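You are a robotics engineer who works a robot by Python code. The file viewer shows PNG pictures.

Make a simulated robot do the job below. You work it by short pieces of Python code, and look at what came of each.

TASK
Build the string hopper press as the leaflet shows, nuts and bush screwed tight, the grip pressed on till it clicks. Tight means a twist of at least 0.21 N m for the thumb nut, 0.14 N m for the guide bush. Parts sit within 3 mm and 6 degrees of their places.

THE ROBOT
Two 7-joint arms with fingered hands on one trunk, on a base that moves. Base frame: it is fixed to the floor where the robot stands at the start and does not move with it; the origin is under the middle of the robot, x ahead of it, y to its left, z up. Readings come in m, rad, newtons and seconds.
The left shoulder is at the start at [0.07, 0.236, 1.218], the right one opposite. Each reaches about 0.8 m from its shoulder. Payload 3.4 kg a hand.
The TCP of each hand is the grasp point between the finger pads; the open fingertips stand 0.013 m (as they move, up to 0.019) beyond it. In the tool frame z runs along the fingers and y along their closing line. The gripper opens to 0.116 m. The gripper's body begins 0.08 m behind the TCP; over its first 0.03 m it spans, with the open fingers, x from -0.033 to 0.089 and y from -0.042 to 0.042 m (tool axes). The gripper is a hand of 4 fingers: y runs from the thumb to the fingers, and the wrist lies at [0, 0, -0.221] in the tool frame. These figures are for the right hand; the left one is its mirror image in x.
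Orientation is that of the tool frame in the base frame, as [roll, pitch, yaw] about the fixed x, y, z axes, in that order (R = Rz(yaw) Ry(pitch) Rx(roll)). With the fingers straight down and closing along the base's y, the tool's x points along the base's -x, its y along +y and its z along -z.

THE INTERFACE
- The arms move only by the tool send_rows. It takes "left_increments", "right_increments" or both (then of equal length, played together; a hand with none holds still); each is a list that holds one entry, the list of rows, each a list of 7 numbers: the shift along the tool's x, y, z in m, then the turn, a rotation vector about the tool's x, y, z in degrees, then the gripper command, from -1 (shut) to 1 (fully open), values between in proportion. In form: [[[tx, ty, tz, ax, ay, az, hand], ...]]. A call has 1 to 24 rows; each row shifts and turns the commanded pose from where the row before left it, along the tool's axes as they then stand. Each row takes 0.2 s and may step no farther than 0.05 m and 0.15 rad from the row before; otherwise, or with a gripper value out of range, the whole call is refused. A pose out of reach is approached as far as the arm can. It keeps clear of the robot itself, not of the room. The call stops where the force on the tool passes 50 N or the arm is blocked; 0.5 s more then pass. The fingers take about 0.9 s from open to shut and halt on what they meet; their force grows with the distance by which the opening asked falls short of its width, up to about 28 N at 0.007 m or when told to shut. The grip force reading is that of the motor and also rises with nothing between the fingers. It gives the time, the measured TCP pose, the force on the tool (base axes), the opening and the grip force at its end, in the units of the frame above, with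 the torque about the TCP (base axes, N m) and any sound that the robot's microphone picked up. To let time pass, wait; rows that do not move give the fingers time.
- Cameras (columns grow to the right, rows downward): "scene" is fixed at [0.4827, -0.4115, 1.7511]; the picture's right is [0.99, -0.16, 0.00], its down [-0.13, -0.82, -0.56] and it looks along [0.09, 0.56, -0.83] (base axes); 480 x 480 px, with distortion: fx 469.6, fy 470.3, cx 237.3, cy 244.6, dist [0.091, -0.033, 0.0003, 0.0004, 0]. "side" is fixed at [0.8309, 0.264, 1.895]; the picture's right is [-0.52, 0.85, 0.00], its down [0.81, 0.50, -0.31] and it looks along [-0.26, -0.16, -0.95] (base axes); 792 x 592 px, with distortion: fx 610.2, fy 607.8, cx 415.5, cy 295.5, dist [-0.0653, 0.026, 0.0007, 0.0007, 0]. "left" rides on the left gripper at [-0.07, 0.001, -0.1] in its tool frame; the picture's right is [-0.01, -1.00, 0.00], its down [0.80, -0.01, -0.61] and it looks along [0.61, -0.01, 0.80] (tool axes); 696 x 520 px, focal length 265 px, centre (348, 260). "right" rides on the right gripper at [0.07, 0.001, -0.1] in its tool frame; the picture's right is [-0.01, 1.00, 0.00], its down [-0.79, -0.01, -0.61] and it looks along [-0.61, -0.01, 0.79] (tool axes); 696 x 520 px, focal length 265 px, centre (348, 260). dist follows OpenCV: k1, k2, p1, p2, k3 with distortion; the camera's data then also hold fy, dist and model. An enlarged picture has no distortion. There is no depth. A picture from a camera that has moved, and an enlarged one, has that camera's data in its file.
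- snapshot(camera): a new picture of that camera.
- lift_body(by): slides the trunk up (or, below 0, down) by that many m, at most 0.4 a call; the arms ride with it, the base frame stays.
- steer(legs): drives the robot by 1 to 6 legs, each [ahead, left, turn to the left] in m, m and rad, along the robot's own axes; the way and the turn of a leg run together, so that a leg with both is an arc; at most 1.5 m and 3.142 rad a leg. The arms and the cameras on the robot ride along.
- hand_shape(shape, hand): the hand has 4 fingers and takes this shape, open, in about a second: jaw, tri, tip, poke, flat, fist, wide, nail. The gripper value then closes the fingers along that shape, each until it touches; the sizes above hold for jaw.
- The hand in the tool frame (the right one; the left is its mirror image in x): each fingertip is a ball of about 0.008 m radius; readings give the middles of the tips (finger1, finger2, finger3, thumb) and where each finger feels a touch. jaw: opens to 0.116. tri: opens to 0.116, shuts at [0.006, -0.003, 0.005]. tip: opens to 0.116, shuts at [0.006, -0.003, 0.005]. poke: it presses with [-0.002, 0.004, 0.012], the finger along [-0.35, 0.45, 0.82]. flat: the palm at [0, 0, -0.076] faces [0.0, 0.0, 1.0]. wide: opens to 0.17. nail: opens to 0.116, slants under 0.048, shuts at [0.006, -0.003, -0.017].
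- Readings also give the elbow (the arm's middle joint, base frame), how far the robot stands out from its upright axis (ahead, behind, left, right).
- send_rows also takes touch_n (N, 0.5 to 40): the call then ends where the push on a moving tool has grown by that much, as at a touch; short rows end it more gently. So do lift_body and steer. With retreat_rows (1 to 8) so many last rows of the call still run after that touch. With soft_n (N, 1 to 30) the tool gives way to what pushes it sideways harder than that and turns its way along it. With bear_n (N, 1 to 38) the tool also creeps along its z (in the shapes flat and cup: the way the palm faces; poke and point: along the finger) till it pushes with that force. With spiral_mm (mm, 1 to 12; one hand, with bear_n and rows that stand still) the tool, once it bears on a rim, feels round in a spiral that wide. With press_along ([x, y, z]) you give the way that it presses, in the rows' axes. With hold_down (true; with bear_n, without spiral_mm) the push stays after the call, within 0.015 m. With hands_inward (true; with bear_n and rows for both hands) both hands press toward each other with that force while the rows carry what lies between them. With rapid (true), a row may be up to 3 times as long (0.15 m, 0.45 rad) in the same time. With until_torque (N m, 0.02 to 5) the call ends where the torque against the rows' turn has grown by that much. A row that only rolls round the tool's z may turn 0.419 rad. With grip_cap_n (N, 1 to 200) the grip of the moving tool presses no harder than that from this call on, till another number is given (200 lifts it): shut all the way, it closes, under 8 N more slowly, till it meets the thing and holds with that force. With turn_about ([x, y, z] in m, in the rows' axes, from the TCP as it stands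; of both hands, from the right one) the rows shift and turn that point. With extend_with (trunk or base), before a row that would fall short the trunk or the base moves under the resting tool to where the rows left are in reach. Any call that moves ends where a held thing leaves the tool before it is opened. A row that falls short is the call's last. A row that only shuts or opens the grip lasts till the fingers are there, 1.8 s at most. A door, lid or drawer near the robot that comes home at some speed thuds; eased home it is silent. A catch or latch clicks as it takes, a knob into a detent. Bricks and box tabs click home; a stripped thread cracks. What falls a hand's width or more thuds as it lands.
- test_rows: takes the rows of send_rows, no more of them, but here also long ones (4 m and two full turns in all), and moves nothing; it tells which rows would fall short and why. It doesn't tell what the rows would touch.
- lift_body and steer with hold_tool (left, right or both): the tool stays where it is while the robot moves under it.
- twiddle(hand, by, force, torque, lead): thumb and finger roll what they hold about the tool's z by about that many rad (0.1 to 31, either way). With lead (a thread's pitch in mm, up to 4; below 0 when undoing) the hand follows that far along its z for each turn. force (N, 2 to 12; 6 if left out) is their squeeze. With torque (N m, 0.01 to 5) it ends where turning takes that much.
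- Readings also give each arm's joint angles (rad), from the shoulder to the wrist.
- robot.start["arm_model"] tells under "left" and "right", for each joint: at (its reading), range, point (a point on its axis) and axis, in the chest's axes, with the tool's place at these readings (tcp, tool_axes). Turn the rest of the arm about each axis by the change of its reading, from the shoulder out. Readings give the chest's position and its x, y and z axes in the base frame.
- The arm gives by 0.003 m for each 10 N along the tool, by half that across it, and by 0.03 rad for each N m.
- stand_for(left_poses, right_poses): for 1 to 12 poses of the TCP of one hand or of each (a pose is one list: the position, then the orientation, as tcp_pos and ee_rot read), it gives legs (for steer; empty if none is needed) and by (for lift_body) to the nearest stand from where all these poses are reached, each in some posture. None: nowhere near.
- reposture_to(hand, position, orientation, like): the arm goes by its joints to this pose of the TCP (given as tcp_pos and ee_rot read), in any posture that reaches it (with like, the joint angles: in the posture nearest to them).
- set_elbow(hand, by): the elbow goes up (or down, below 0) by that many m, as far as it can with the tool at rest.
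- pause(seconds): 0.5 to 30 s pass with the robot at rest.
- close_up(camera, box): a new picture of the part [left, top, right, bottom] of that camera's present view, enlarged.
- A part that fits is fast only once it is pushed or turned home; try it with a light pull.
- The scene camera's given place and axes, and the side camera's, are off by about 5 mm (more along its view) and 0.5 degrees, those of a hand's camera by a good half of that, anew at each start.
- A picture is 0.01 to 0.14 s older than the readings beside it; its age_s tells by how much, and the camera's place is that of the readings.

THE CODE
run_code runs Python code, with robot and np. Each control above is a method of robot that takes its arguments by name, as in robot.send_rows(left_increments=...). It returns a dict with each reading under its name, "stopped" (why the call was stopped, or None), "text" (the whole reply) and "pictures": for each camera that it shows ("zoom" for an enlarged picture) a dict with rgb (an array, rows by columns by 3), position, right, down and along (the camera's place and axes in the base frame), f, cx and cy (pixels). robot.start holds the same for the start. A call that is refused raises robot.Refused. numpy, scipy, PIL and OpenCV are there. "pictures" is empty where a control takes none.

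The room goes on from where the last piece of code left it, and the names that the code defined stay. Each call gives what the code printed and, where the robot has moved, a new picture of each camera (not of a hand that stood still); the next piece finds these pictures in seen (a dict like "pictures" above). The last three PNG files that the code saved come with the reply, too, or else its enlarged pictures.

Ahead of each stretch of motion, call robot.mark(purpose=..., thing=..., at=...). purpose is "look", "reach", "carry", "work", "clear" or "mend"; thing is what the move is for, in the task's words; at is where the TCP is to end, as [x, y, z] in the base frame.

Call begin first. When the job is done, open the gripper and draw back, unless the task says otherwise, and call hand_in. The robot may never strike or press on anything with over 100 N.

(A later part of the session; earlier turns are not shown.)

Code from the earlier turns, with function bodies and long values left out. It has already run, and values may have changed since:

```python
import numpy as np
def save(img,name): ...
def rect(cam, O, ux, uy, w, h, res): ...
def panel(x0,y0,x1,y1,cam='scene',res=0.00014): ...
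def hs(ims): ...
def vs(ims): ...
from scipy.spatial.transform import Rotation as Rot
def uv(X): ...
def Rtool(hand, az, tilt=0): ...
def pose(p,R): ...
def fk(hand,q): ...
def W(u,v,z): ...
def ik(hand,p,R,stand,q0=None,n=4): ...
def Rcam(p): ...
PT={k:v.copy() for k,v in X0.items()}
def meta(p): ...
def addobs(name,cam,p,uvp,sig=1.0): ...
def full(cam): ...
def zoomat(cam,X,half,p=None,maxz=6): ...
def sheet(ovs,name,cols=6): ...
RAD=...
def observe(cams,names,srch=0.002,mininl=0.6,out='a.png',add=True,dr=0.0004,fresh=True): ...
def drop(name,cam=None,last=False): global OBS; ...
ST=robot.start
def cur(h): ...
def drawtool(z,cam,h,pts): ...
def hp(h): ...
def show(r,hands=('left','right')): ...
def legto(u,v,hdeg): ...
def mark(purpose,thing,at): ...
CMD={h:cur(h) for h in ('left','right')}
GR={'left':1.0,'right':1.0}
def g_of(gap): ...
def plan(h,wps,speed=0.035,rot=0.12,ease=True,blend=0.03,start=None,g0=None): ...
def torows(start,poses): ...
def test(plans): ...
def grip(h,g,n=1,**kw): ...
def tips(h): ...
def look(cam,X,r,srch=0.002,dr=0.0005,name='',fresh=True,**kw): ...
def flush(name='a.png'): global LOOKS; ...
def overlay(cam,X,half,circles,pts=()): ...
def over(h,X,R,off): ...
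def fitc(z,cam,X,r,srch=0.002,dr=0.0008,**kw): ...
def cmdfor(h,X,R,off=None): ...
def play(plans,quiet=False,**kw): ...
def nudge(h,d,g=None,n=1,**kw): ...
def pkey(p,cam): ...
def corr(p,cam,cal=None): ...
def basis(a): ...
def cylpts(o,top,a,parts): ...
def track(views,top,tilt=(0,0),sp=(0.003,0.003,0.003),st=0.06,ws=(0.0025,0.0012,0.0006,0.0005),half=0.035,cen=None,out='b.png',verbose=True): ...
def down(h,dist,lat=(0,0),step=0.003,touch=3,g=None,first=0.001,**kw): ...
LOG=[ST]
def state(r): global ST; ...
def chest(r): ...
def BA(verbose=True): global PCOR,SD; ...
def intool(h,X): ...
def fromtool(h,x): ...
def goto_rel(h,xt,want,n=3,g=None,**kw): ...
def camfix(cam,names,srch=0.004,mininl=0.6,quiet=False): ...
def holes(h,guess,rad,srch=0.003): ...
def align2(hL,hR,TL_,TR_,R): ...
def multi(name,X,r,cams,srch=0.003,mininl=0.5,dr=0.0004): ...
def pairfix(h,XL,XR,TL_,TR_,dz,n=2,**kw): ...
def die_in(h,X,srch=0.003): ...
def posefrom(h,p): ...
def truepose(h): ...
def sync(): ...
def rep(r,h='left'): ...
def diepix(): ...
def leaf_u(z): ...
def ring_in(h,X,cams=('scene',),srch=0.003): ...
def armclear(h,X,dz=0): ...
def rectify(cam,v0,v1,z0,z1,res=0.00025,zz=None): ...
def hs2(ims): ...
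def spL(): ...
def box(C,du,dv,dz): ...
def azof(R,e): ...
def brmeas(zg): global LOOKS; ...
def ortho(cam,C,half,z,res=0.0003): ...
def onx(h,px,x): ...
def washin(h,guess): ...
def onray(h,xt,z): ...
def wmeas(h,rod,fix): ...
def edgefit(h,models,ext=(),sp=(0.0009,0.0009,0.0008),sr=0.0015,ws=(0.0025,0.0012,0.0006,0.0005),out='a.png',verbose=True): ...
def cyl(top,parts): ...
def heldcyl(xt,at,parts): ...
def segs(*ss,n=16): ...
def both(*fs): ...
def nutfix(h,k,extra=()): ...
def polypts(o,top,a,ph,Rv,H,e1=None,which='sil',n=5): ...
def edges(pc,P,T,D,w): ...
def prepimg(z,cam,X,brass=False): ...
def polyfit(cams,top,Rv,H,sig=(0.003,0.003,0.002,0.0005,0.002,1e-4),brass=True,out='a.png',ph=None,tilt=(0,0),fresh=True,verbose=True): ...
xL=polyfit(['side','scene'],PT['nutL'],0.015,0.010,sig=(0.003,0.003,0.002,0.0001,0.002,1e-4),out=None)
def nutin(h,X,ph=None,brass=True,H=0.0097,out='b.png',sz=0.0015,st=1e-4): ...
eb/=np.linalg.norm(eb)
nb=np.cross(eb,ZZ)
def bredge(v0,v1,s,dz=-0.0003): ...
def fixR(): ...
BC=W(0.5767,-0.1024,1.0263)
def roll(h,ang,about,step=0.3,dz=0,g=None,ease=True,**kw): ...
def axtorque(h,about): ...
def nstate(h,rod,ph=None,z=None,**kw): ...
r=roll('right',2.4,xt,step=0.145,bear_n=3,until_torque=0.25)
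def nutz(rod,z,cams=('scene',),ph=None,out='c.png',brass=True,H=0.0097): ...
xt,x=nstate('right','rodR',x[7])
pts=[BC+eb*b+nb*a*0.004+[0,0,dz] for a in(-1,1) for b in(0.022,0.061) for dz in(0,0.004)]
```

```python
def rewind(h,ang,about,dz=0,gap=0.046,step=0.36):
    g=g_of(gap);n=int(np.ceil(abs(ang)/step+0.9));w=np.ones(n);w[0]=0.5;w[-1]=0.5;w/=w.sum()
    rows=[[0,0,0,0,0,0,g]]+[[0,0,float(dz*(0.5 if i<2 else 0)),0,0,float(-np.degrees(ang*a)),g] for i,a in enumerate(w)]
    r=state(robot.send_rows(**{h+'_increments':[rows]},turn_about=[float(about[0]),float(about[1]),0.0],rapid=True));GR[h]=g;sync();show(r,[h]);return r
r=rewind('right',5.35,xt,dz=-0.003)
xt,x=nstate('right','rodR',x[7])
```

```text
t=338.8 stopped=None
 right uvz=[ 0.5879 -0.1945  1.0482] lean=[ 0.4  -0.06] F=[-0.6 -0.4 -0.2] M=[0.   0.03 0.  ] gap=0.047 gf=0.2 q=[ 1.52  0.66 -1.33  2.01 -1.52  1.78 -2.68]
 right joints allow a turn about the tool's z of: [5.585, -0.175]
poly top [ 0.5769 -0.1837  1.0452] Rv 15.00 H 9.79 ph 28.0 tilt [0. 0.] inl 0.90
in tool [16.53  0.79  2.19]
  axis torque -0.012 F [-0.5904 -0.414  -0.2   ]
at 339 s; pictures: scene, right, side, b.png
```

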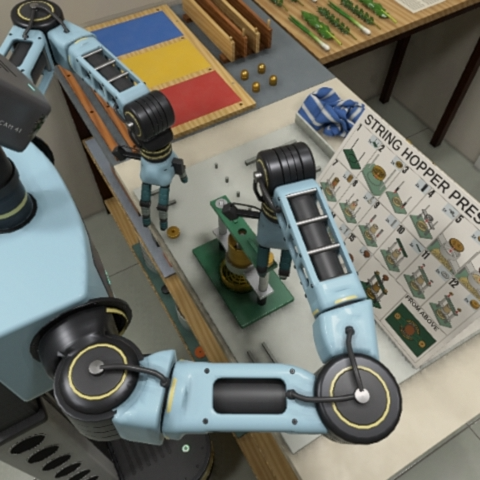

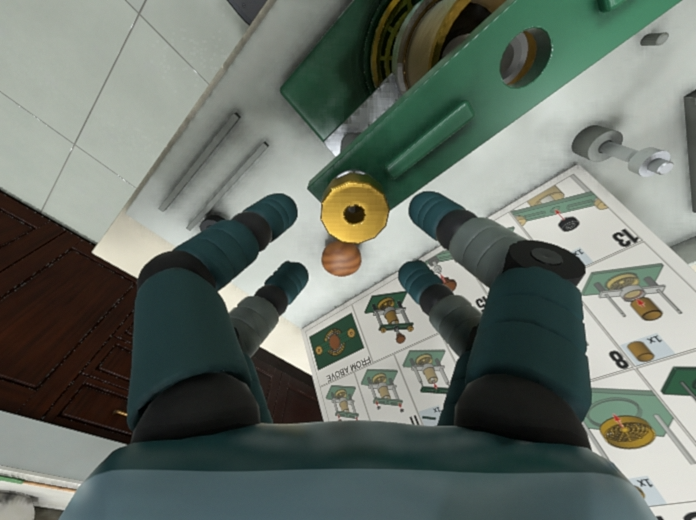

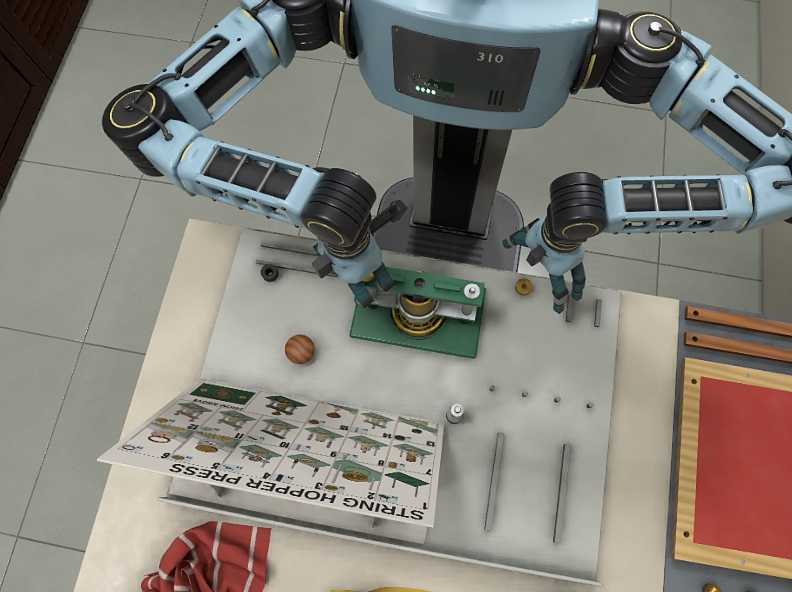

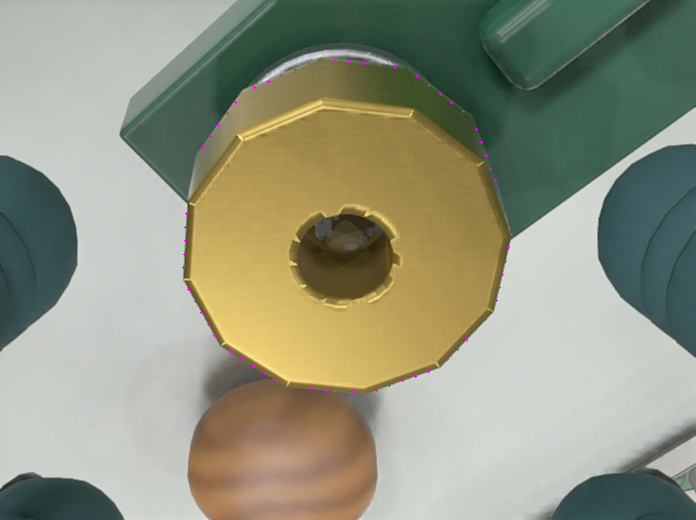

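```python
def regrip(h,xt,zt=0.0005,cap=14):
    sx=1 if h=='right' else -1
    want=np.array([0.0185*sx,0.0002,zt]);want=xt+(want-xt)*0.85
    p,R=CMD[h];p=p+R@(xt-want)
    r=play({h:[(p,R,g_of(0.038))]+[(p,R,-1)]*6},quiet=True,grip_cap_n=cap);print('gf',ST[h+'_grasp_force'],ST.get(h+'_touch'));return r
r=regrip('right',xt)
xt,x=nstate('right','rodR',x[7])
r=roll('right',5.35,xt,step=0.24,dz=0.00106,rapid=True,until_torque=0.25);show(r,['right'])
xt,x=nstate('right','rodR')
nutz('rodR',1.0455)
```

```text
gf 14.1 [[0.0194, 0.0142, 0.0049], None, None, [0.0178, -0.0143, 0.0032]]
poly top [ 0.577  -0.183   1.0463] Rv 15.00 H 9.74 ph 27.8 tilt [0. 0.] inl 0.73
in tool [18.64  0.29  0.19]
  axis torque 0.059 F [ 0.2433 -0.202  -0.6   ]
t=346.5 stopped=None
 right uvz=[ 0.5958 -0.179   1.0452] lean=[ 0.21 -0.16] F=[-2.7 -1.   0.3] M=[ 0.01 -0.01  0.03] gap=0.0156 gf=13.8 q=[ 1.64  0.62 -1.47  1.96 -1.47  1.68  2.68]
 right_touch: [[0.0196, 0.0151, 0.004], -, -, [0.0195, -0.0131, 0.0039]]
 right joints allow a turn about the tool's z of: [0.349, -5.585]
poly top [ 0.5773 -0.1829  1.0445] Rv 15.00 H 9.74 ph 21.2 tilt [-0.  0.] inl 0.78
in tool [19.31  0.88  0.6 ]
  axis torque 0.021 F [-2.7394 -0.9725  0.3   ]
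poly top [ 0.5769 -0.1832  1.0455] Rv 15.00 H 10.33 ph 21.1 tilt [-0. -0.] inl 0.70
at 347 s; pictures: scene, right, side, b.png, c.png
```

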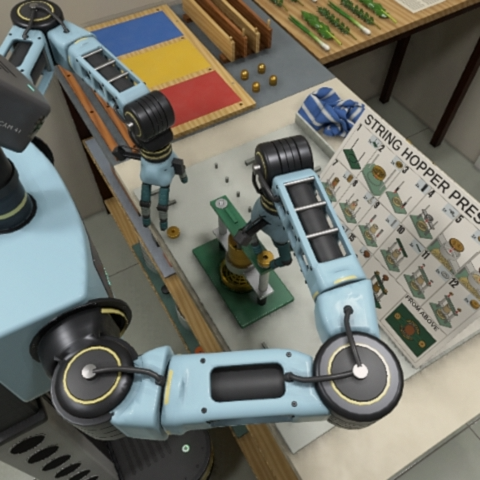

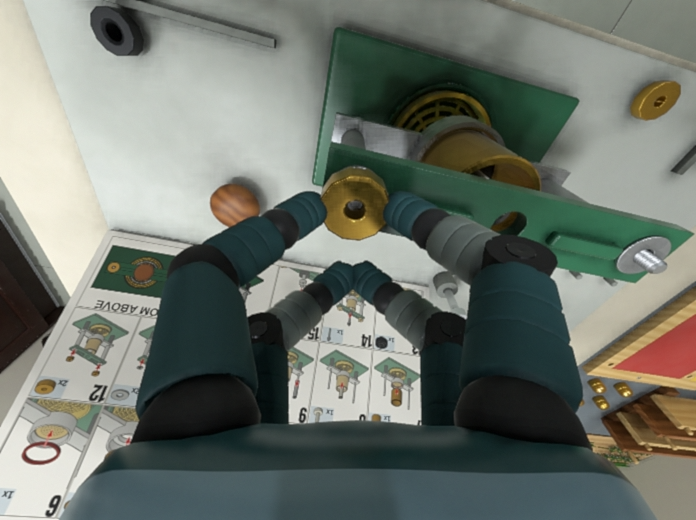

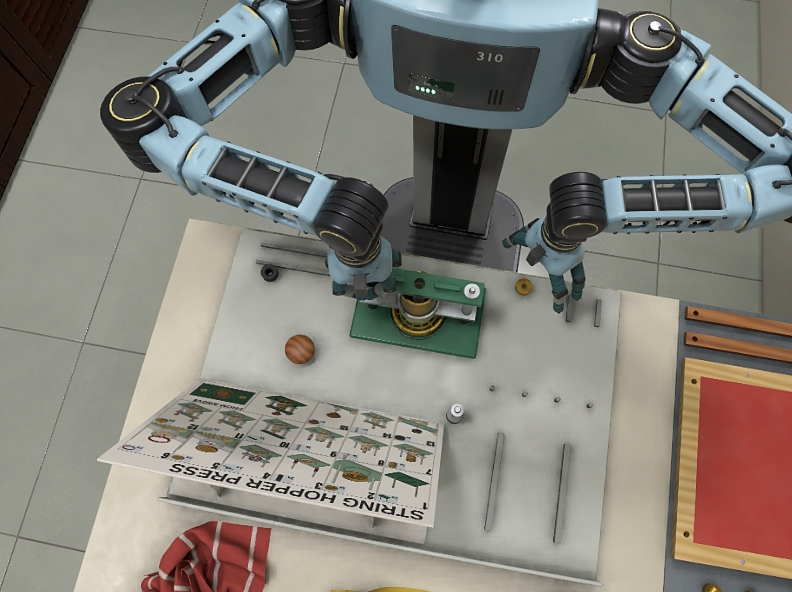

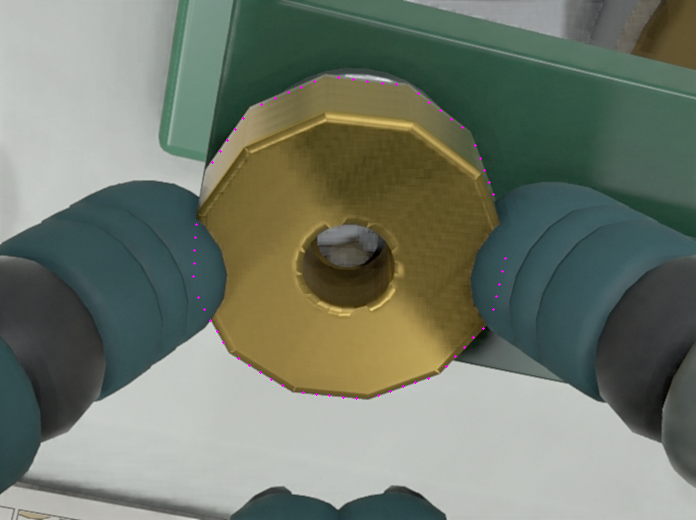

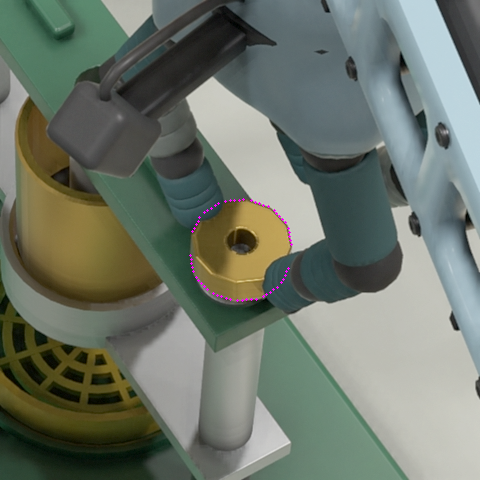

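```python
r=rewind('right',5.35,xt,dz=-0.002)
xt,x=nstate('right','rodR',x[7])
r=regrip('right',xt,0.0013)
xt,x=nstate('right','rodR',x[7])
r=roll('right',5.35,xt,step=0.24,dz=0.001,rapid=True,until_torque=0.22);show(r,['right'])
xt,x=nstate('right','rodR')
nutz('rodR',1.0445)
```

```text
t=351.2 stopped=None
 right uvz=[ 0.5893 -0.1963  1.048 ] lean=[ 0.03 -0.14] F=[1.1 0.  0.8] M=[ 0.04 -0.03  0.01] gap=0.0466 gf=0.1 q=[ 1.51  0.66 -1.32  2.01 -1.53  1.79 -2.68]
 right joints allow a turn about the tool's z of: [5.585, -0.175]
poly top [ 0.577  -0.1834  1.0463] Rv 15.00 H 9.73 ph 22.3 tilt [-0.  0.] inl 1.00
in tool [18.02  0.47  2.76]
  axis torque 0.023 F [1.077 0.01  0.8  ]
gf 13.8 [[0.0178, 0.0156, 0.0043], None, None, [0.0185, -0.0122, 0.0039]]
poly top [ 0.5772 -0.182   1.0454] Rv 15.00 H 9.72 ph 21.0 tilt [-0.  0.] inl 0.82
in tool [18.95  1.47  0.78]
  axis torque 0.048 F [0.0882 0.5022 0.1   ]
t=359.1 stopped=None
 right uvz=[ 0.5951 -0.1805  1.0466] lean=[ 0.09 -0.13] F=[-1.5 -2.7  0.3] M=[ 0.02 -0.02  0.06] gap=0.016 gf=14.0 q=[ 1.63  0.62 -1.47  1.96 -1.48  1.68  2.67]
 right_touch: [[0.0178, 0.0158, 0.0038], -, -, [0.019, -0.0116, 0.0046]]
 right joints allow a turn about the tool's z of: [0.349, -5.585]
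poly top [ 0.5758 -0.1828  1.0423] Rv 15.00 H 9.68 ph 13.7 tilt [ 0. -0.] inl 0.77
in tool [19.13  1.51  1.18]
  axis torque 0.014 F [-1.461  -2.6506  0.3   ]
poly top [ 0.5769 -0.1832  1.0444] Rv 15.00 H 10.30 ph 13.0 tilt [-0. -0.] inl 0.70
at 359 s; pictures: scene, side, b.png, c.png
```

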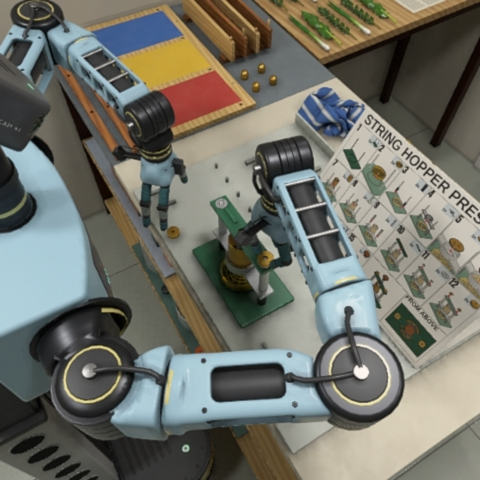

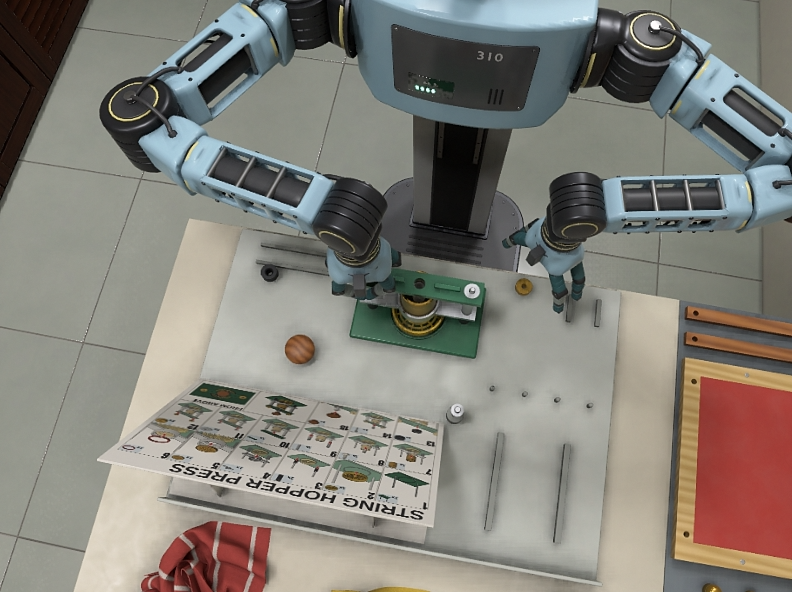

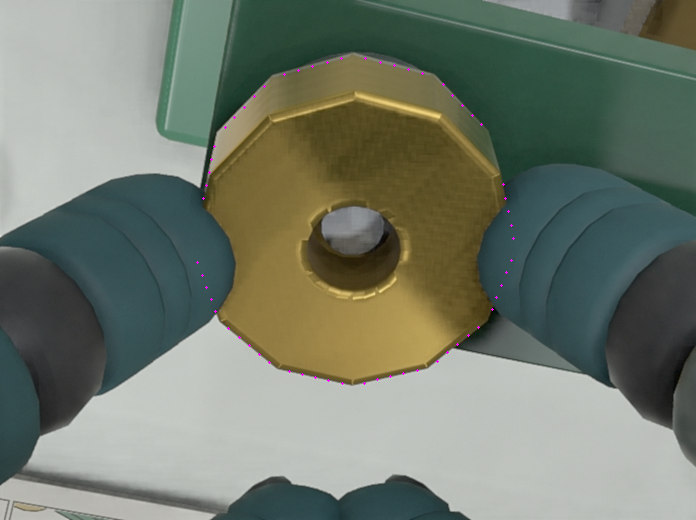

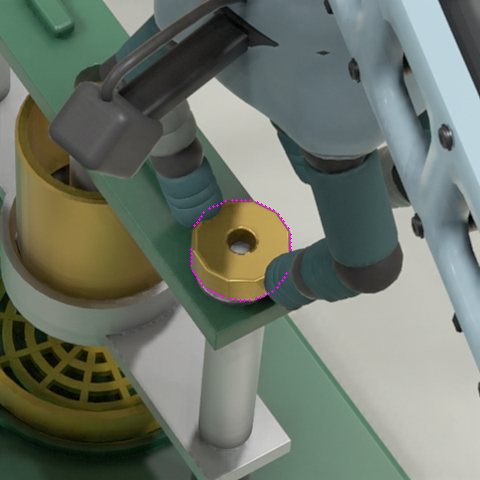

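```python
r=rewind('right',5.35,xt,dz=-0.002)
xt,x=nstate('right','rodR',x[7])
r=regrip('right',xt,0.0015,cap=20)
xt,x=nstate('right','rodR',x[7])
R0=CMD['right'][1]
r=roll('right',3.0,xt,step=0.145,dz=0.0005,until_torque=0.2,ease=False);show(r,['right'])
if not r['stopped']:
    r=roll('right',2.4,xt,step=0.145,dz=0.0004,until_torque=0.2,ease=False);show(r,['right'])
xt,x=nstate('right','rodR')
nutz('rodR',1.0435)
```

```text
t=363.9 stopped=None
 right uvz=[ 0.5902 -0.1965  1.0484] lean=[0.23 0.  ] F=[ 0.4  0.1 -0.5] M=[-0.01 -0.01  0.01] gap=0.0464 gf=0.1 q=[ 1.49  0.67 -1.31  2.01 -1.54  1.79 -2.69]
 right joints allow a turn about the tool's z of: [5.76, -0.175]
poly top [ 0.5763 -0.1843  1.0425] Rv 15.00 H 9.72 ph 13.7 tilt [-0.  0.] inl 0.97
in tool [19.46  1.26  3.63]
  axis torque 0.016 F [ 0.3521  0.0776 -0.5   ]
gf 19.9 [[0.0175, 0.0158, 0.0048], None, None, [0.0193, -0.0141, 0.0049]]
poly top [ 0.5766 -0.1844  1.0429] Rv 15.00 H 9.70 ph 11.2 tilt [-0.  0.] inl 0.80
in tool [17.82  0.53  1.8 ]
  axis torque 0.059 F [-0.1195 -1.1339 -0.4   ]
t=371.1 stopped=None
 right uvz=[ 0.5617 -0.1734  1.0473] lean=[-0.03 -0.16] F=[-3.2 -1.9  0.2] M=[-0.05  0.07 -0.11] gap=0.0182 gf=20.0 q=[ 1.56  0.62 -1.38  2.07 -1.48  1.74  0.44]
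 right_touch: [[0.0181, 0.0153, 0.0036], -, -, [0.0199, -0.0135, 0.0043]]
 right joints allow a turn about the tool's z of: [2.618, -3.316]
t=374.9 stopped=None
 right uvz=[ 0.5925 -0.1787  1.0469] lean=[ 0.36 -0.37] F=[-2.7 -0.7  0.4] M=[-0.06 -0.01  0.05] gap=0.0179 gf=20.0 q=[ 1.63  0.62 -1.46  1.97 -1.48  1.69  2.73]
 right_touch: [[0.0183, 0.0143, 0.0042], -, -, [0.0188, -0.0138, 0.0041]]
 right joints allow a turn about the tool's z of: [0.175, -5.585]
poly top [ 0.5758 -0.1833  1.0427] Rv 15.00 H 9.64 ph 28.5 tilt [0. 0.] inl 0.75
in tool [18.13  0.48  2.72]
  axis torque 0.046 F [-2.7237 -0.6567  0.4   ]
poly top [ 0.5769 -0.1832  1.0435] Rv 15.00 H 10.14 ph 27.8 tilt [-0. -0.] inl 0.72
at 375 s; pictures: scene, side, b.png, c.png
```

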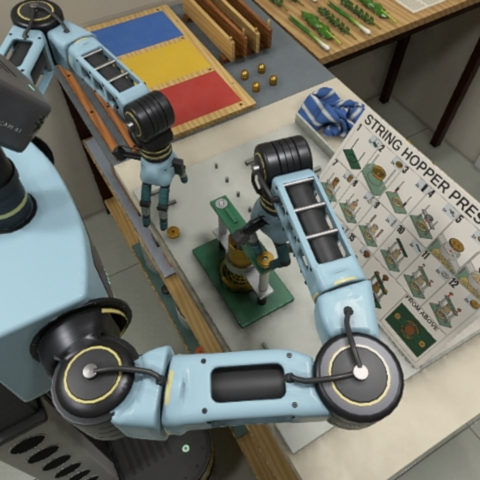

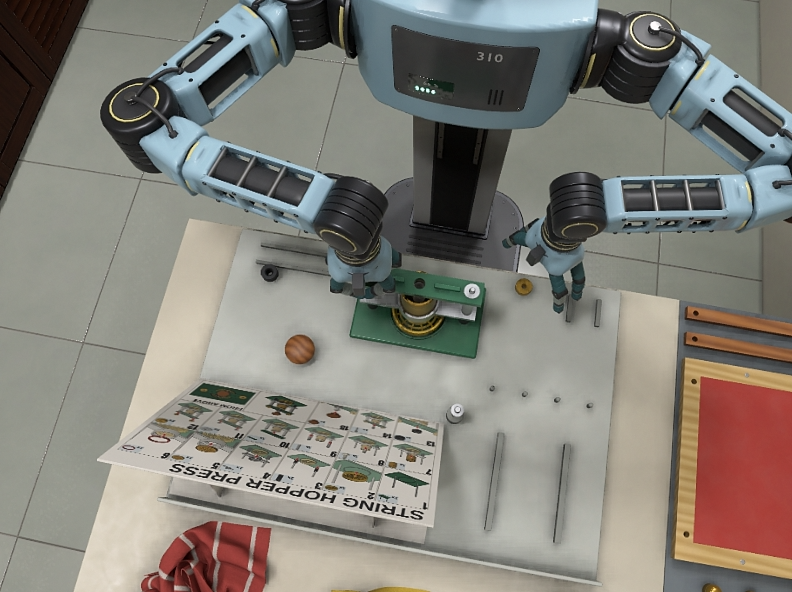

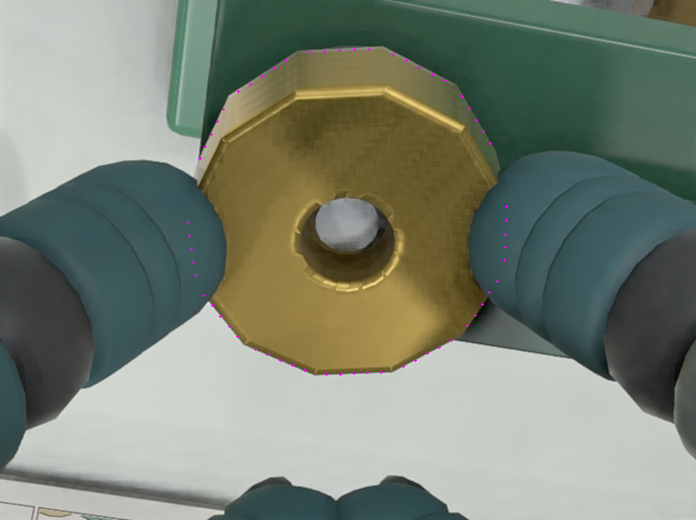

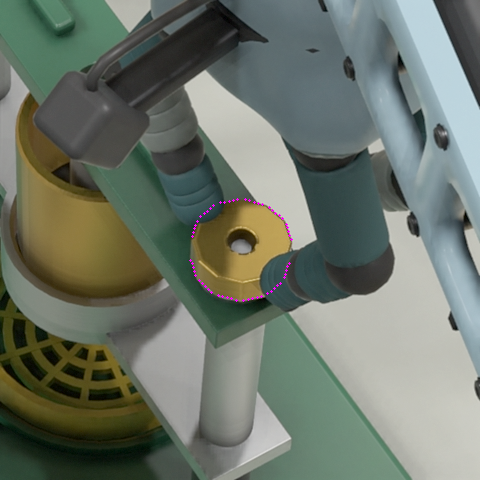

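```python
r=rewind('right',5.3,xt,dz=-0.001)
xt,x=nstate('right','rodR',x[7])
print('az',np.degrees(np.arctan2(*uv(CMD['right'][1][:,0])[1::-1])))
r=regrip('right',xt,-0.0005,cap=22)
xt,x=nstate('right','rodR',x[7]);ph1=x[7];R0=CMD['right'][1]
r=roll('right',1.8,xt,step=0.1,dz=0.0003,until_torque=0.22,ease=False);show(r,['right'])
xt,x=nstate('right','rodR')
print('hand turned',np.degrees(Rot.from_matrix(R0.T@CMD['right'][1]).as_rotvec()[2]),'ph',np.degrees(ph1)%30,np.degrees(x[7])%30)
nutz('rodR',1.0433)
```

```text
t=379.7 stopped=None
 right uvz=[ 0.5891 -0.1979  1.0493] lean=[ 0.43 -0.14] F=[0.7 0.2 0.9] M=[ 0.01 -0.03 -0.01] gap=0.0465 gf=0.0 q=[ 1.52  0.67 -1.32  2.02 -1.52  1.78 -2.59]
 right joints allow a turn about the tool's z of: [5.585, -0.349]
poly top [ 0.5763 -0.1822  1.0428] Rv 15.00 H 9.74 ph 28.6 tilt [0. 0.] inl 0.97
in tool [18.86  0.57  5.79]
  axis torque 0.002 F [0.7042 0.1551 0.9   ]
az 134.70928954856126
gf 22.3 [[0.0198, 0.0161, 0.0038], None, None, [0.0192, -0.0139, 0.0024]]
poly top [ 0.576  -0.1837  1.043 ] Rv 15.00 H 9.75 ph 28.9 tilt [-0.  0.] inl 0.75
in tool [20.21  0.65  0.31]
  axis torque -0.035 F [ 2.0082 -2.2841 -0.4   ]
t=387.3 stopped=None
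 right uvz=[ 0.5576 -0.1926  1.0444] lean=[-0.01 -0.31] F=[-4.6 -5.6  0.5] M=[-0.05  0.01 -0.04] gap=0.0155 gf=21.2 q=[ 1.51  0.69 -1.34  2.13 -1.51  1.76 -0.69]
 right_touch: [[0.0198, 0.0166, 0.0043], -, -, [0.021, -0.0128, 0.0031]]
 right joints allow a turn about the tool's z of: [3.665, -2.269]
poly top [ 0.575  -0.1832  1.0433] Rv 15.00 H 9.69 ph 18.6 tilt [-0. -0.] inl 0.73
in tool [21.71  1.57  0.19]
  axis torque 0.021 F [-4.6463 -5.5957  0.5   ]
hand turned 102.71649694406516 ph 28.900185557119592 18.634912880285686
poly top [ 0.5771 -0.1833  1.042 ] Rv 15.00 H 9.70 ph 16.2 tilt [-0.  0.] inl 0.33
at 387 s; pictures: scene, right, side, b.png, c.png
```

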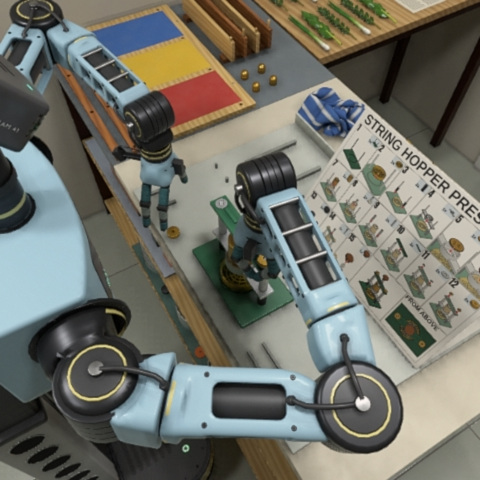

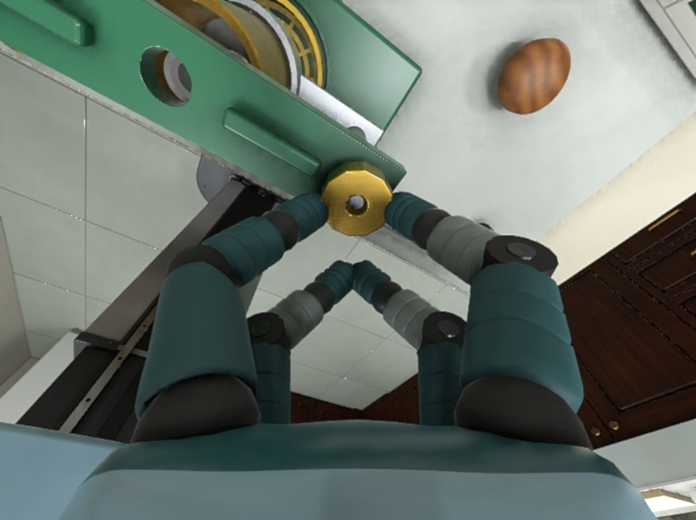

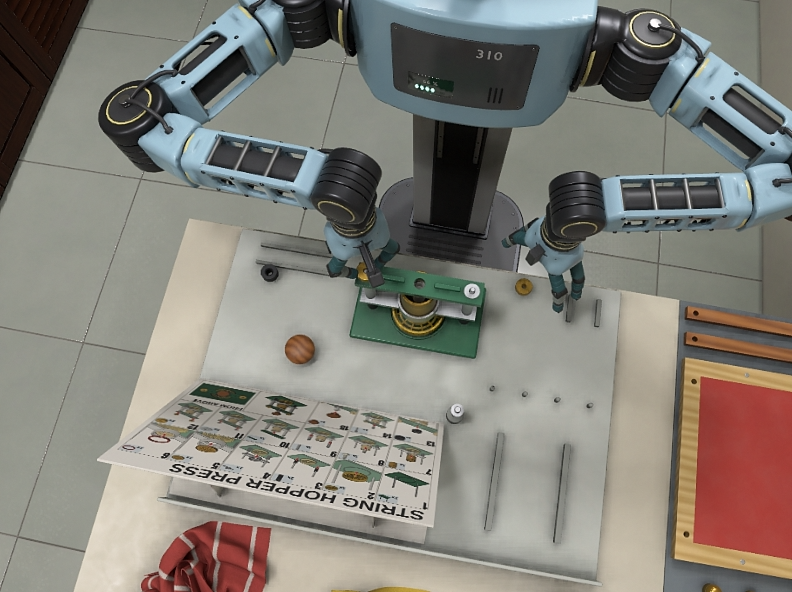

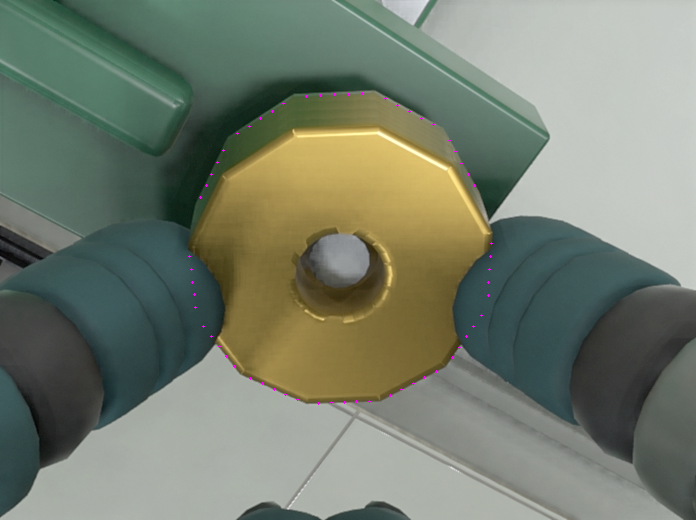

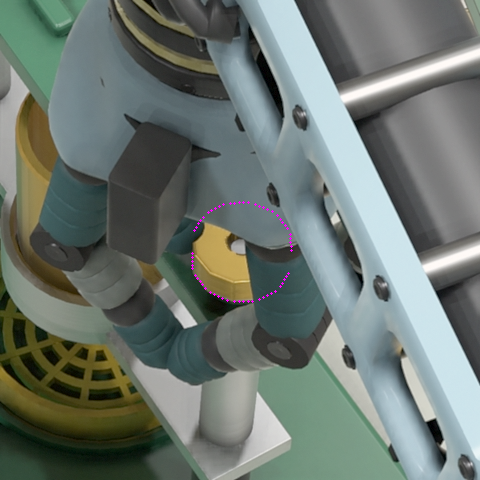

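```python
r=grip('right',g_of(0.04),quiet=True)
LOOKS=[]
for k in ['rodL','brC2']:
    multi(k,PT[k],RAD[k],['side','scene'])
xt,x=nstate('right','rodR',x[7])
r=regrip('right',xt,0.0024,cap=18)
xt,x=nstate('right','rodR',x[7]);ph1=x[7];R0=CMD['right'][1]
print(uv(CMD['right'][0]))
```

```text
rodL side [ 0.576  -0.0233  1.039 ] 2.98 1.0
   rodL scene [ 0.5761 -0.0232  1.039 ] 3.02 0.81
  rodL tri [ 0.5761 -0.0233  1.0391] [0.0, 0.0]
   brC2 side [ 0.5768 -0.1024  1.0263] 8.69 0.82
   brC2 scene [ 0.5789 -0.105   1.0263] 9.14 0.12
poly top [ 0.5754 -0.1828  1.0411] Rv 15.00 H 9.65 ph 18.3 tilt [-0.  0.] inl 1.00
in tool [20.11  2.63 -0.36]
  axis torque 0.025 F [ 0.0569 -0.1295  0.    ]
gf 13.1 [[0.0171, 0.0159, 0.0037], None, None, [0.0174, -0.014, 0.0038]]
poly top [ 0.5758 -0.1828  1.0417] Rv 15.00 H 9.67 ph 18.5 tilt [-0.  0.] inl 0.82
in tool [16.26  0.68  1.97]
  axis torque 0.027 F [ 0.9582  0.8074 -0.1   ]
[ 0.5615 -0.1906  1.0436]
at 391 s; pictures: scene, right, side, b.png
```

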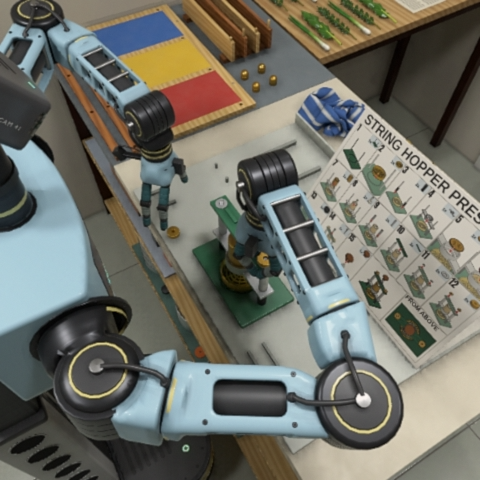

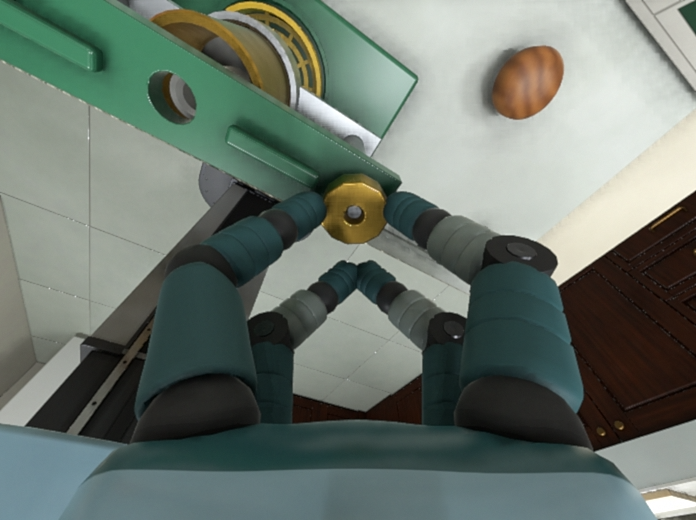

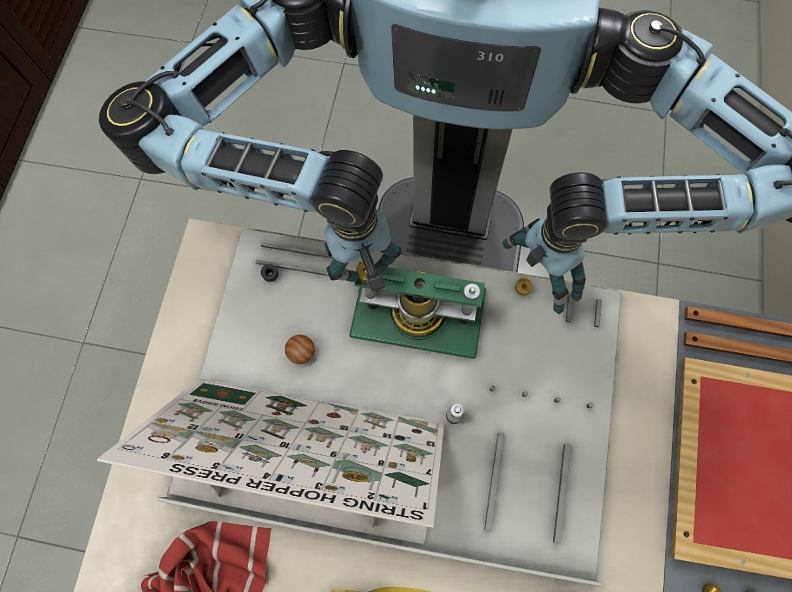

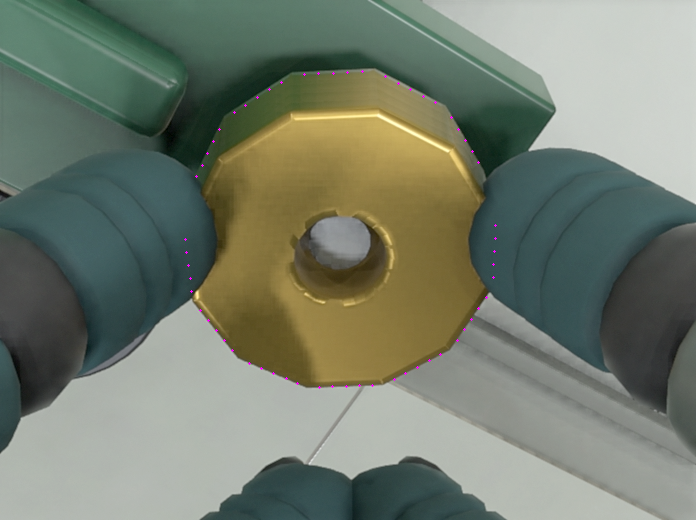

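```python
r=roll('right',3.2,xt,step=0.135,dz=0.0,until_torque=0.22,ease=False);show(r,['right'])
xt,x=nstate('right','rodR')
print('hand turned',np.degrees(Rot.from_matrix(R0.T@CMD['right'][1]).as_rotvec()[2]),'ph',np.degrees(ph1)%30,np.degrees(x[7])%30)
nutz('rodR',1.043)
```

```text
t=395.6 stopped=stopped in row 18 (right hand): the torque grew by the amount asked; the commanded pose is now the measured one
 right uvz=[ 0.5759 -0.1666  1.046 ] lean=[ 0.03 -0.12] F=[ 1.4  0.9 -1.2] M=[ 0.05 -0.03  0.13] gap=0.0158 gf=17.8 q=[ 1.55  0.59 -1.38  2.01 -1.51  1.74  1.47]
 right_touch: [[0.0183, 0.0139, 0.004], -, -, [0.0178, -0.014, 0.0041]]
 right joints allow a turn about the tool's z of: [1.571, -4.363]
 stopped in row 18 (right hand): the torque grew by the amount asked; the commanded pose is now the measured one
poly top [ 0.5777 -0.1818  1.0432] Rv 15.00 H 9.71 ph 11.3 tilt [-0. -0.] inl 0.78
in tool [15.71  0.16  2.09]
  axis torque 0.108 F [ 1.4397  0.9419 -1.2   ]
hand turned 124.05123261277392 ph 18.46102696840198 11.297176014258918
poly top [ 0.5766 -0.1831  1.043 ] Rv 15.01 H 11.37 ph 11.0 tilt [ 0. -0.] inl 0.68
at 396 s; pictures: scene, right, side, b.png, c.png
```

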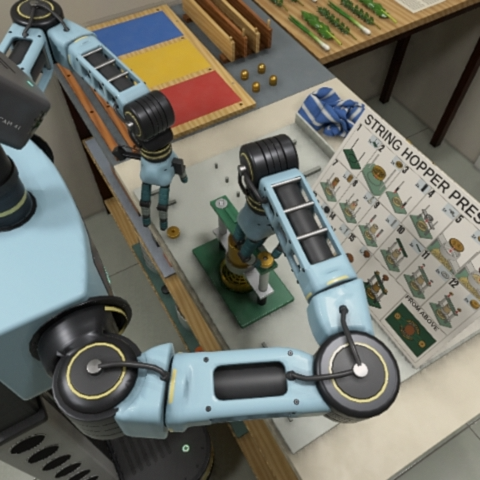

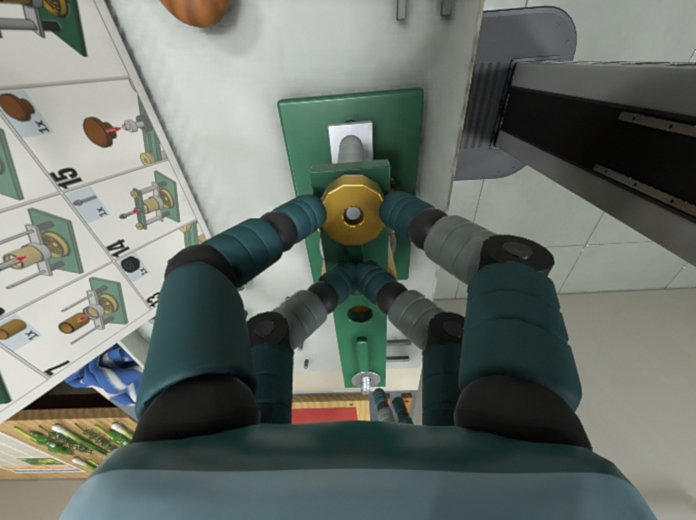

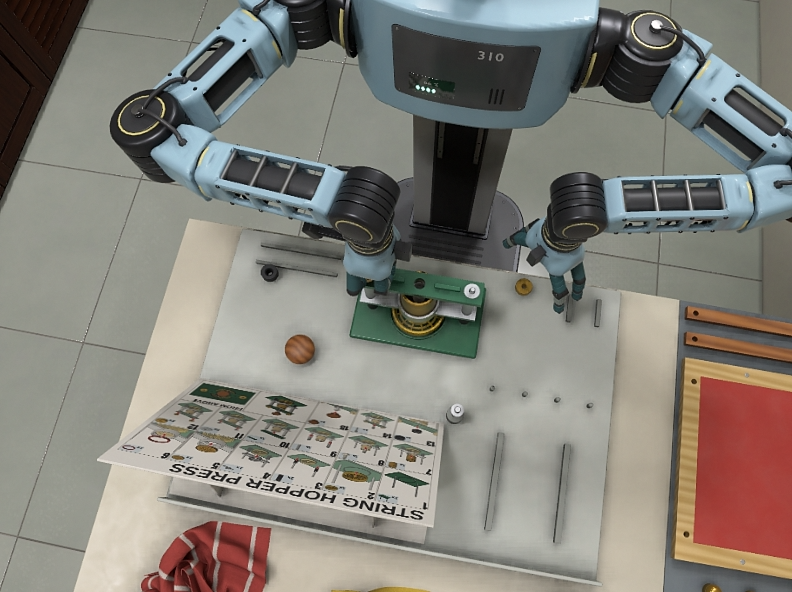

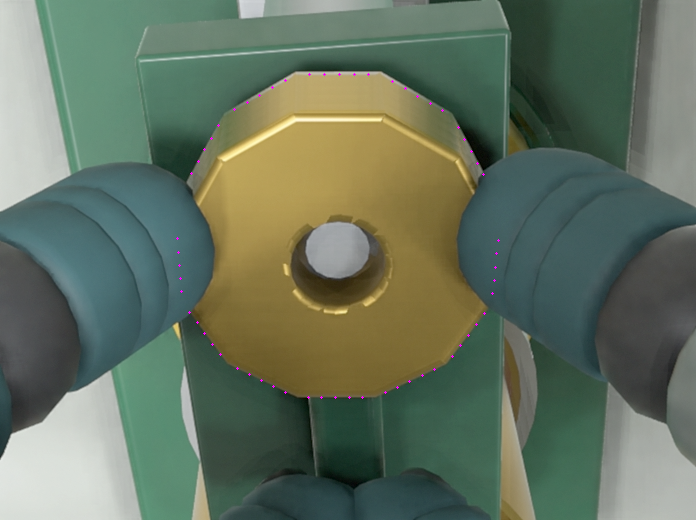

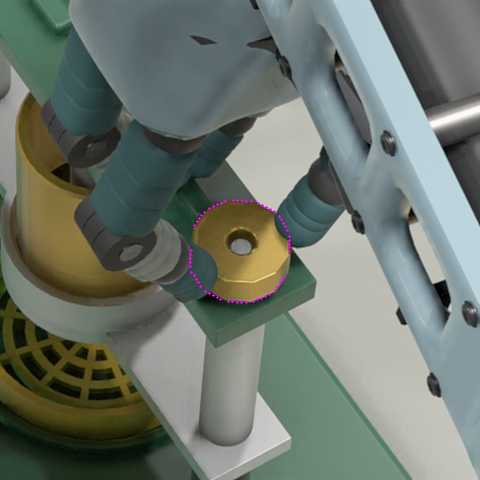

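```python
def tstep(h,ang,about,n=3,**kw):
    g=GR[h];rows=[[0,0,0,0,0,float(np.degrees(ang/n)),g]]*n+[[0,0,0,0,0,0,g]]*2
    r=state(robot.send_rows(**{h+'_increments':[rows]},turn_about=[float(about[0]),float(about[1]),0.0],**kw));sync();return r
def readT(h,about,n=6):
    Ts=[];Fs=[]
    for i in range(n):
        d=robot.snapshot(camera='scene')
        if h+'_moment' not in d: return axtorque(h,about),np.array(ST[h+'_force'])
        F=np.array(d[h+'_force']);M=np.array(d[h+'_moment']);rr=CMD[h][1]@np.array([about[0],about[1],0]);Ts.append(M[2]-np.cross(rr,F)[2]);Fs.append(F)
    return float(np.mean(Ts)),np.mean(Fs,0)
print(readT('right',xt))
def tighten(h,rod,xt,ph,goal,ang=0.1,nmax=4,**kw):
    for i in range(nmax):
        R0=CMD[h][1];r=tstep(h,ang,xt)
        T1=axtorque(h,xt);T,F=readT(h,xt)
        xt,x=nutin(h,fromtool(h,xt),ph=ph,**kw)
        print('  hand %.1f nut %.1f  T %.3f (%.3f)'%(np.degrees(Rot.from_matrix(R0.T@CMD[h][1]).as_rotvec()[2]),np.degrees(ph-x[7]),T,T1),np.round(F,1),ST.get(h+'_touch'),r['stopped'],r.get('sound'))
        ph=x[7]
        if T>=goal or r['stopped']: break
    return xt,x
xt,x=tighten('right','rodR',xt,x[7],0.29,0.1,2)
```

```text
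(np.float64(0.10831113664128793), array([ 1. ,  1.4, -1.2]))
poly top [ 0.5768 -0.1826  1.0426] Rv 15.00 H 9.72 ph 11.1 tilt [-0. -0.] inl 0.80
in tool [15.86  0.33  1.81]
  hand 5.5 nut 0.2  T 0.403 (0.403) [1.1 1.  1.5] [[0.0176, 0.0142, 0.0036], None, None, [0.0189, -0.0141, 0.0042]] None None
at 397 s; pictures: scene, right, side, b.png
```

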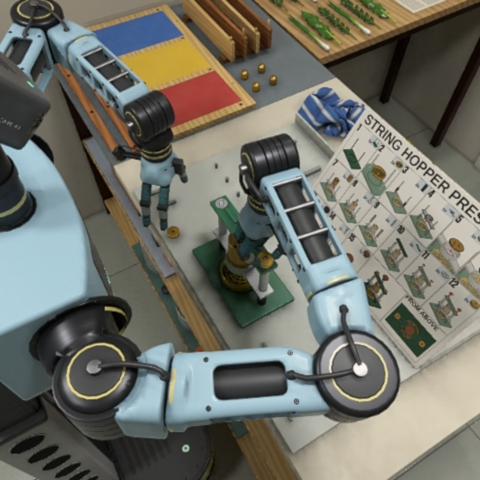

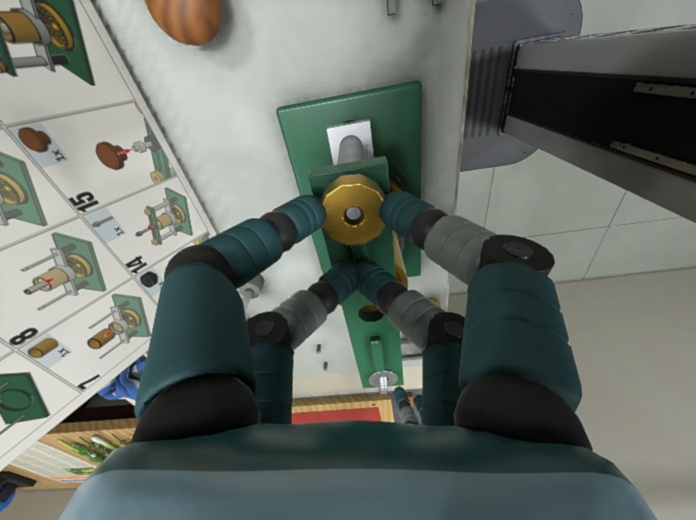

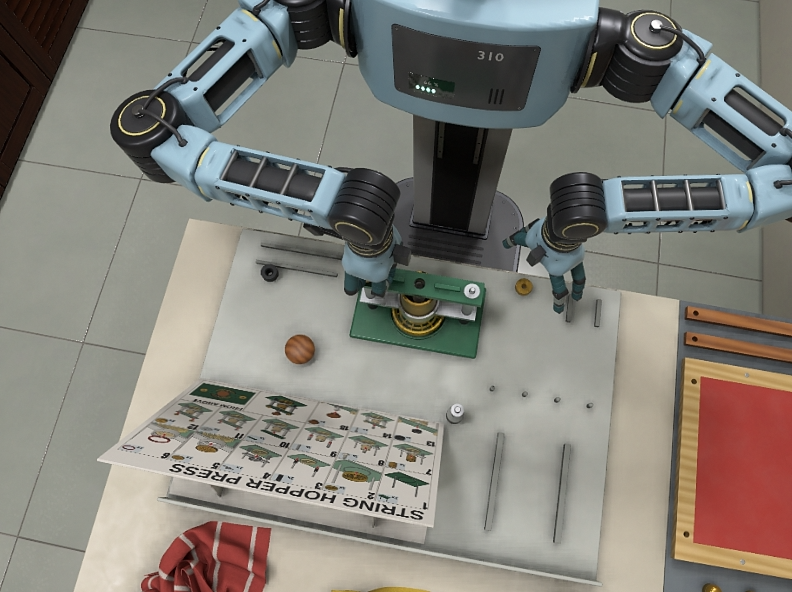

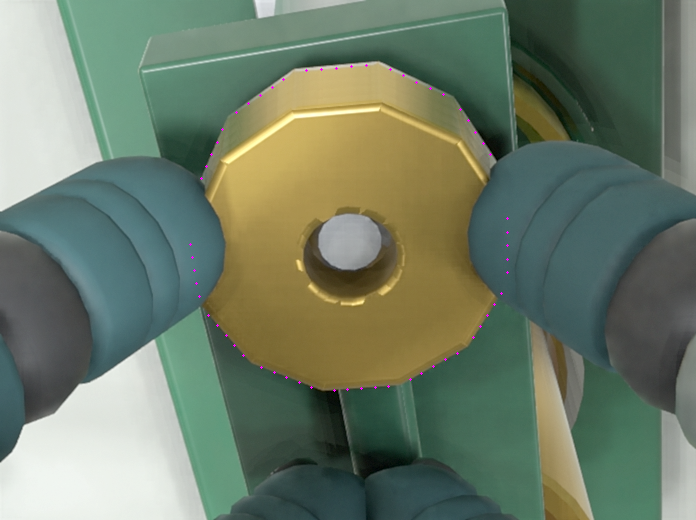

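```python
print([l for e in LOG[-6:] for l in [(e if isinstance(e,dict) else e[-1]).get('text','')[-160:]] if 'sound' in l or 'crack' in l or 'microphone' in l])
mark('clear','thumb nut',CMD['right'][0]+[0,0,0.035])
r=grip('right',g_of(0.046),quiet=True)
r=state(robot.hand_shape(shape='jaw',hand='left'));GR['left']=1.0;sync()
PT['nutL']=xL[:3].copy()
xt,x=nutin('left',PT['nutL'],ph=xL[7],sz=0.0005)
RNL=Rtool('left',141)
TN=cmdfor('left',PT['nutL'],RNL,[-0.0187,0,0.0008])
p,R=CMD['right'];R0b=Rtool('right',0)
TB=cmdfor('right',PT['bush'],R0b,[0.0187,0,0.0005])
pR=plan('right',[(p+[0,0,0.034],Rtool('right',-92),g_of(0.048)),(W(0.555,-0.29,1.07),Rtool('right',-45),g_of(0.05)),(TB+[0,0,0.07],R0b,g_of(0.05))],speed=0.03,rot=0.13,blend=0.025)
pL=plan('left',[(TN+[0,0,0.045],RNL,g_of(0.05)),(TN+[0,0,0.014],RNL,g_of(0.043))],speed=0.011,blend=0.02)
for a in pR: print(uv(a[0]),end=' ')
print(len(pR),len(pL));test({'left':pL,'right':pR})
mark('reach','thumb nut',TN)
r=play({'left':pL,'right':pR})
xt,x=nutin('left',PT['nutL'],ph=xL[7],sz=0.001)
```

```text
[]
poly top [0.4961 0.0713 0.877 ] Rv 14.99 H 9.69 ph 6.2 tilt [-0.  0.] inl 0.98
in tool [  6.46   9.5  101.27]
[ 0.5771 -0.1663  1.0599] [ 0.576  -0.1723  1.0783] [ 0.5729 -0.1899  1.078 ] [ 0.5696 -0.2083  1.0765] [ 0.5663 -0.2267  1.0751] [ 0.563  -0.245   1.0736] [ 0.5597 -0.2634  1.0721] [ 0.5565 -0.2815  1.0697] [ 0.5534 -0.2971  1.0595] [ 0.5503 -0.3105  1.042 ] [ 0.5473 -0.3237  1.0239] [ 0.5444 -0.337   1.0058] [ 0.5414 -0.3502  0.9878] [ 0.5384 -0.3634  0.9697] [ 0.5364 -0.372   0.9579] [ 0.5357 -0.3753  0.9534] 16 11
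left (11 rows): every row is in reach
left fingertips at the last pose, as now bent (base frame): [[0.418, 0.183, 0.885], [0.454, 0.172, 0.885], [0.495, 0.297, 0.885], [0.458, 0.309, 0.885]]
right (16 rows): every row is in reach
right fingertips at the last pose, as now bent (base frame): [[0.666, -0.178, 0.947], [0.631, -0.192, 0.948], [0.608, -0.134, 0.947], [0.643, -0.121, 0.947]]
t=403.0 stopped=None
 left uvz=[0.5122 0.0594 0.8901] lean=[-0.14 -0.08] F=[ 0.2 -0.6  0. ] M=[-0.   -0.01  0.  ] gap=0.0421 gf=0.1 q=[ 1.4   0.95 -1.81  2.33 -1.9   1.37  2.32]
 right uvz=[ 0.5369 -0.3787  0.9511] lean=[0.17 0.15] F=[-0.8 -0.6  0.2] M=[ 0.03  0.02 -0.04] gap=0.0496 gf=0.0 q=[ 1.23  1.43 -1.39  2.32 -1.71  1.48 -0.68]
 left joints allow a turn about the tool's z of: [5.411, -0.698]
 right joints allow a turn about the tool's z of: [3.665, -2.269]
 err left [ 0.5  0.1 -1.9] [-0.08  0.14 -0.15]
 err right [ 1.3 -3.4 -2.3] [ 0.15 -0.17 -0.3 ]
poly top [0.4978 0.0721 0.8774] Rv 15.00 H 9.66 ph 6.2 tilt [-0. -0.] inl 0.93
in tool [-20.69   0.02  15.25]
at 403 s; pictures: scene, right, left, side, b.png
```

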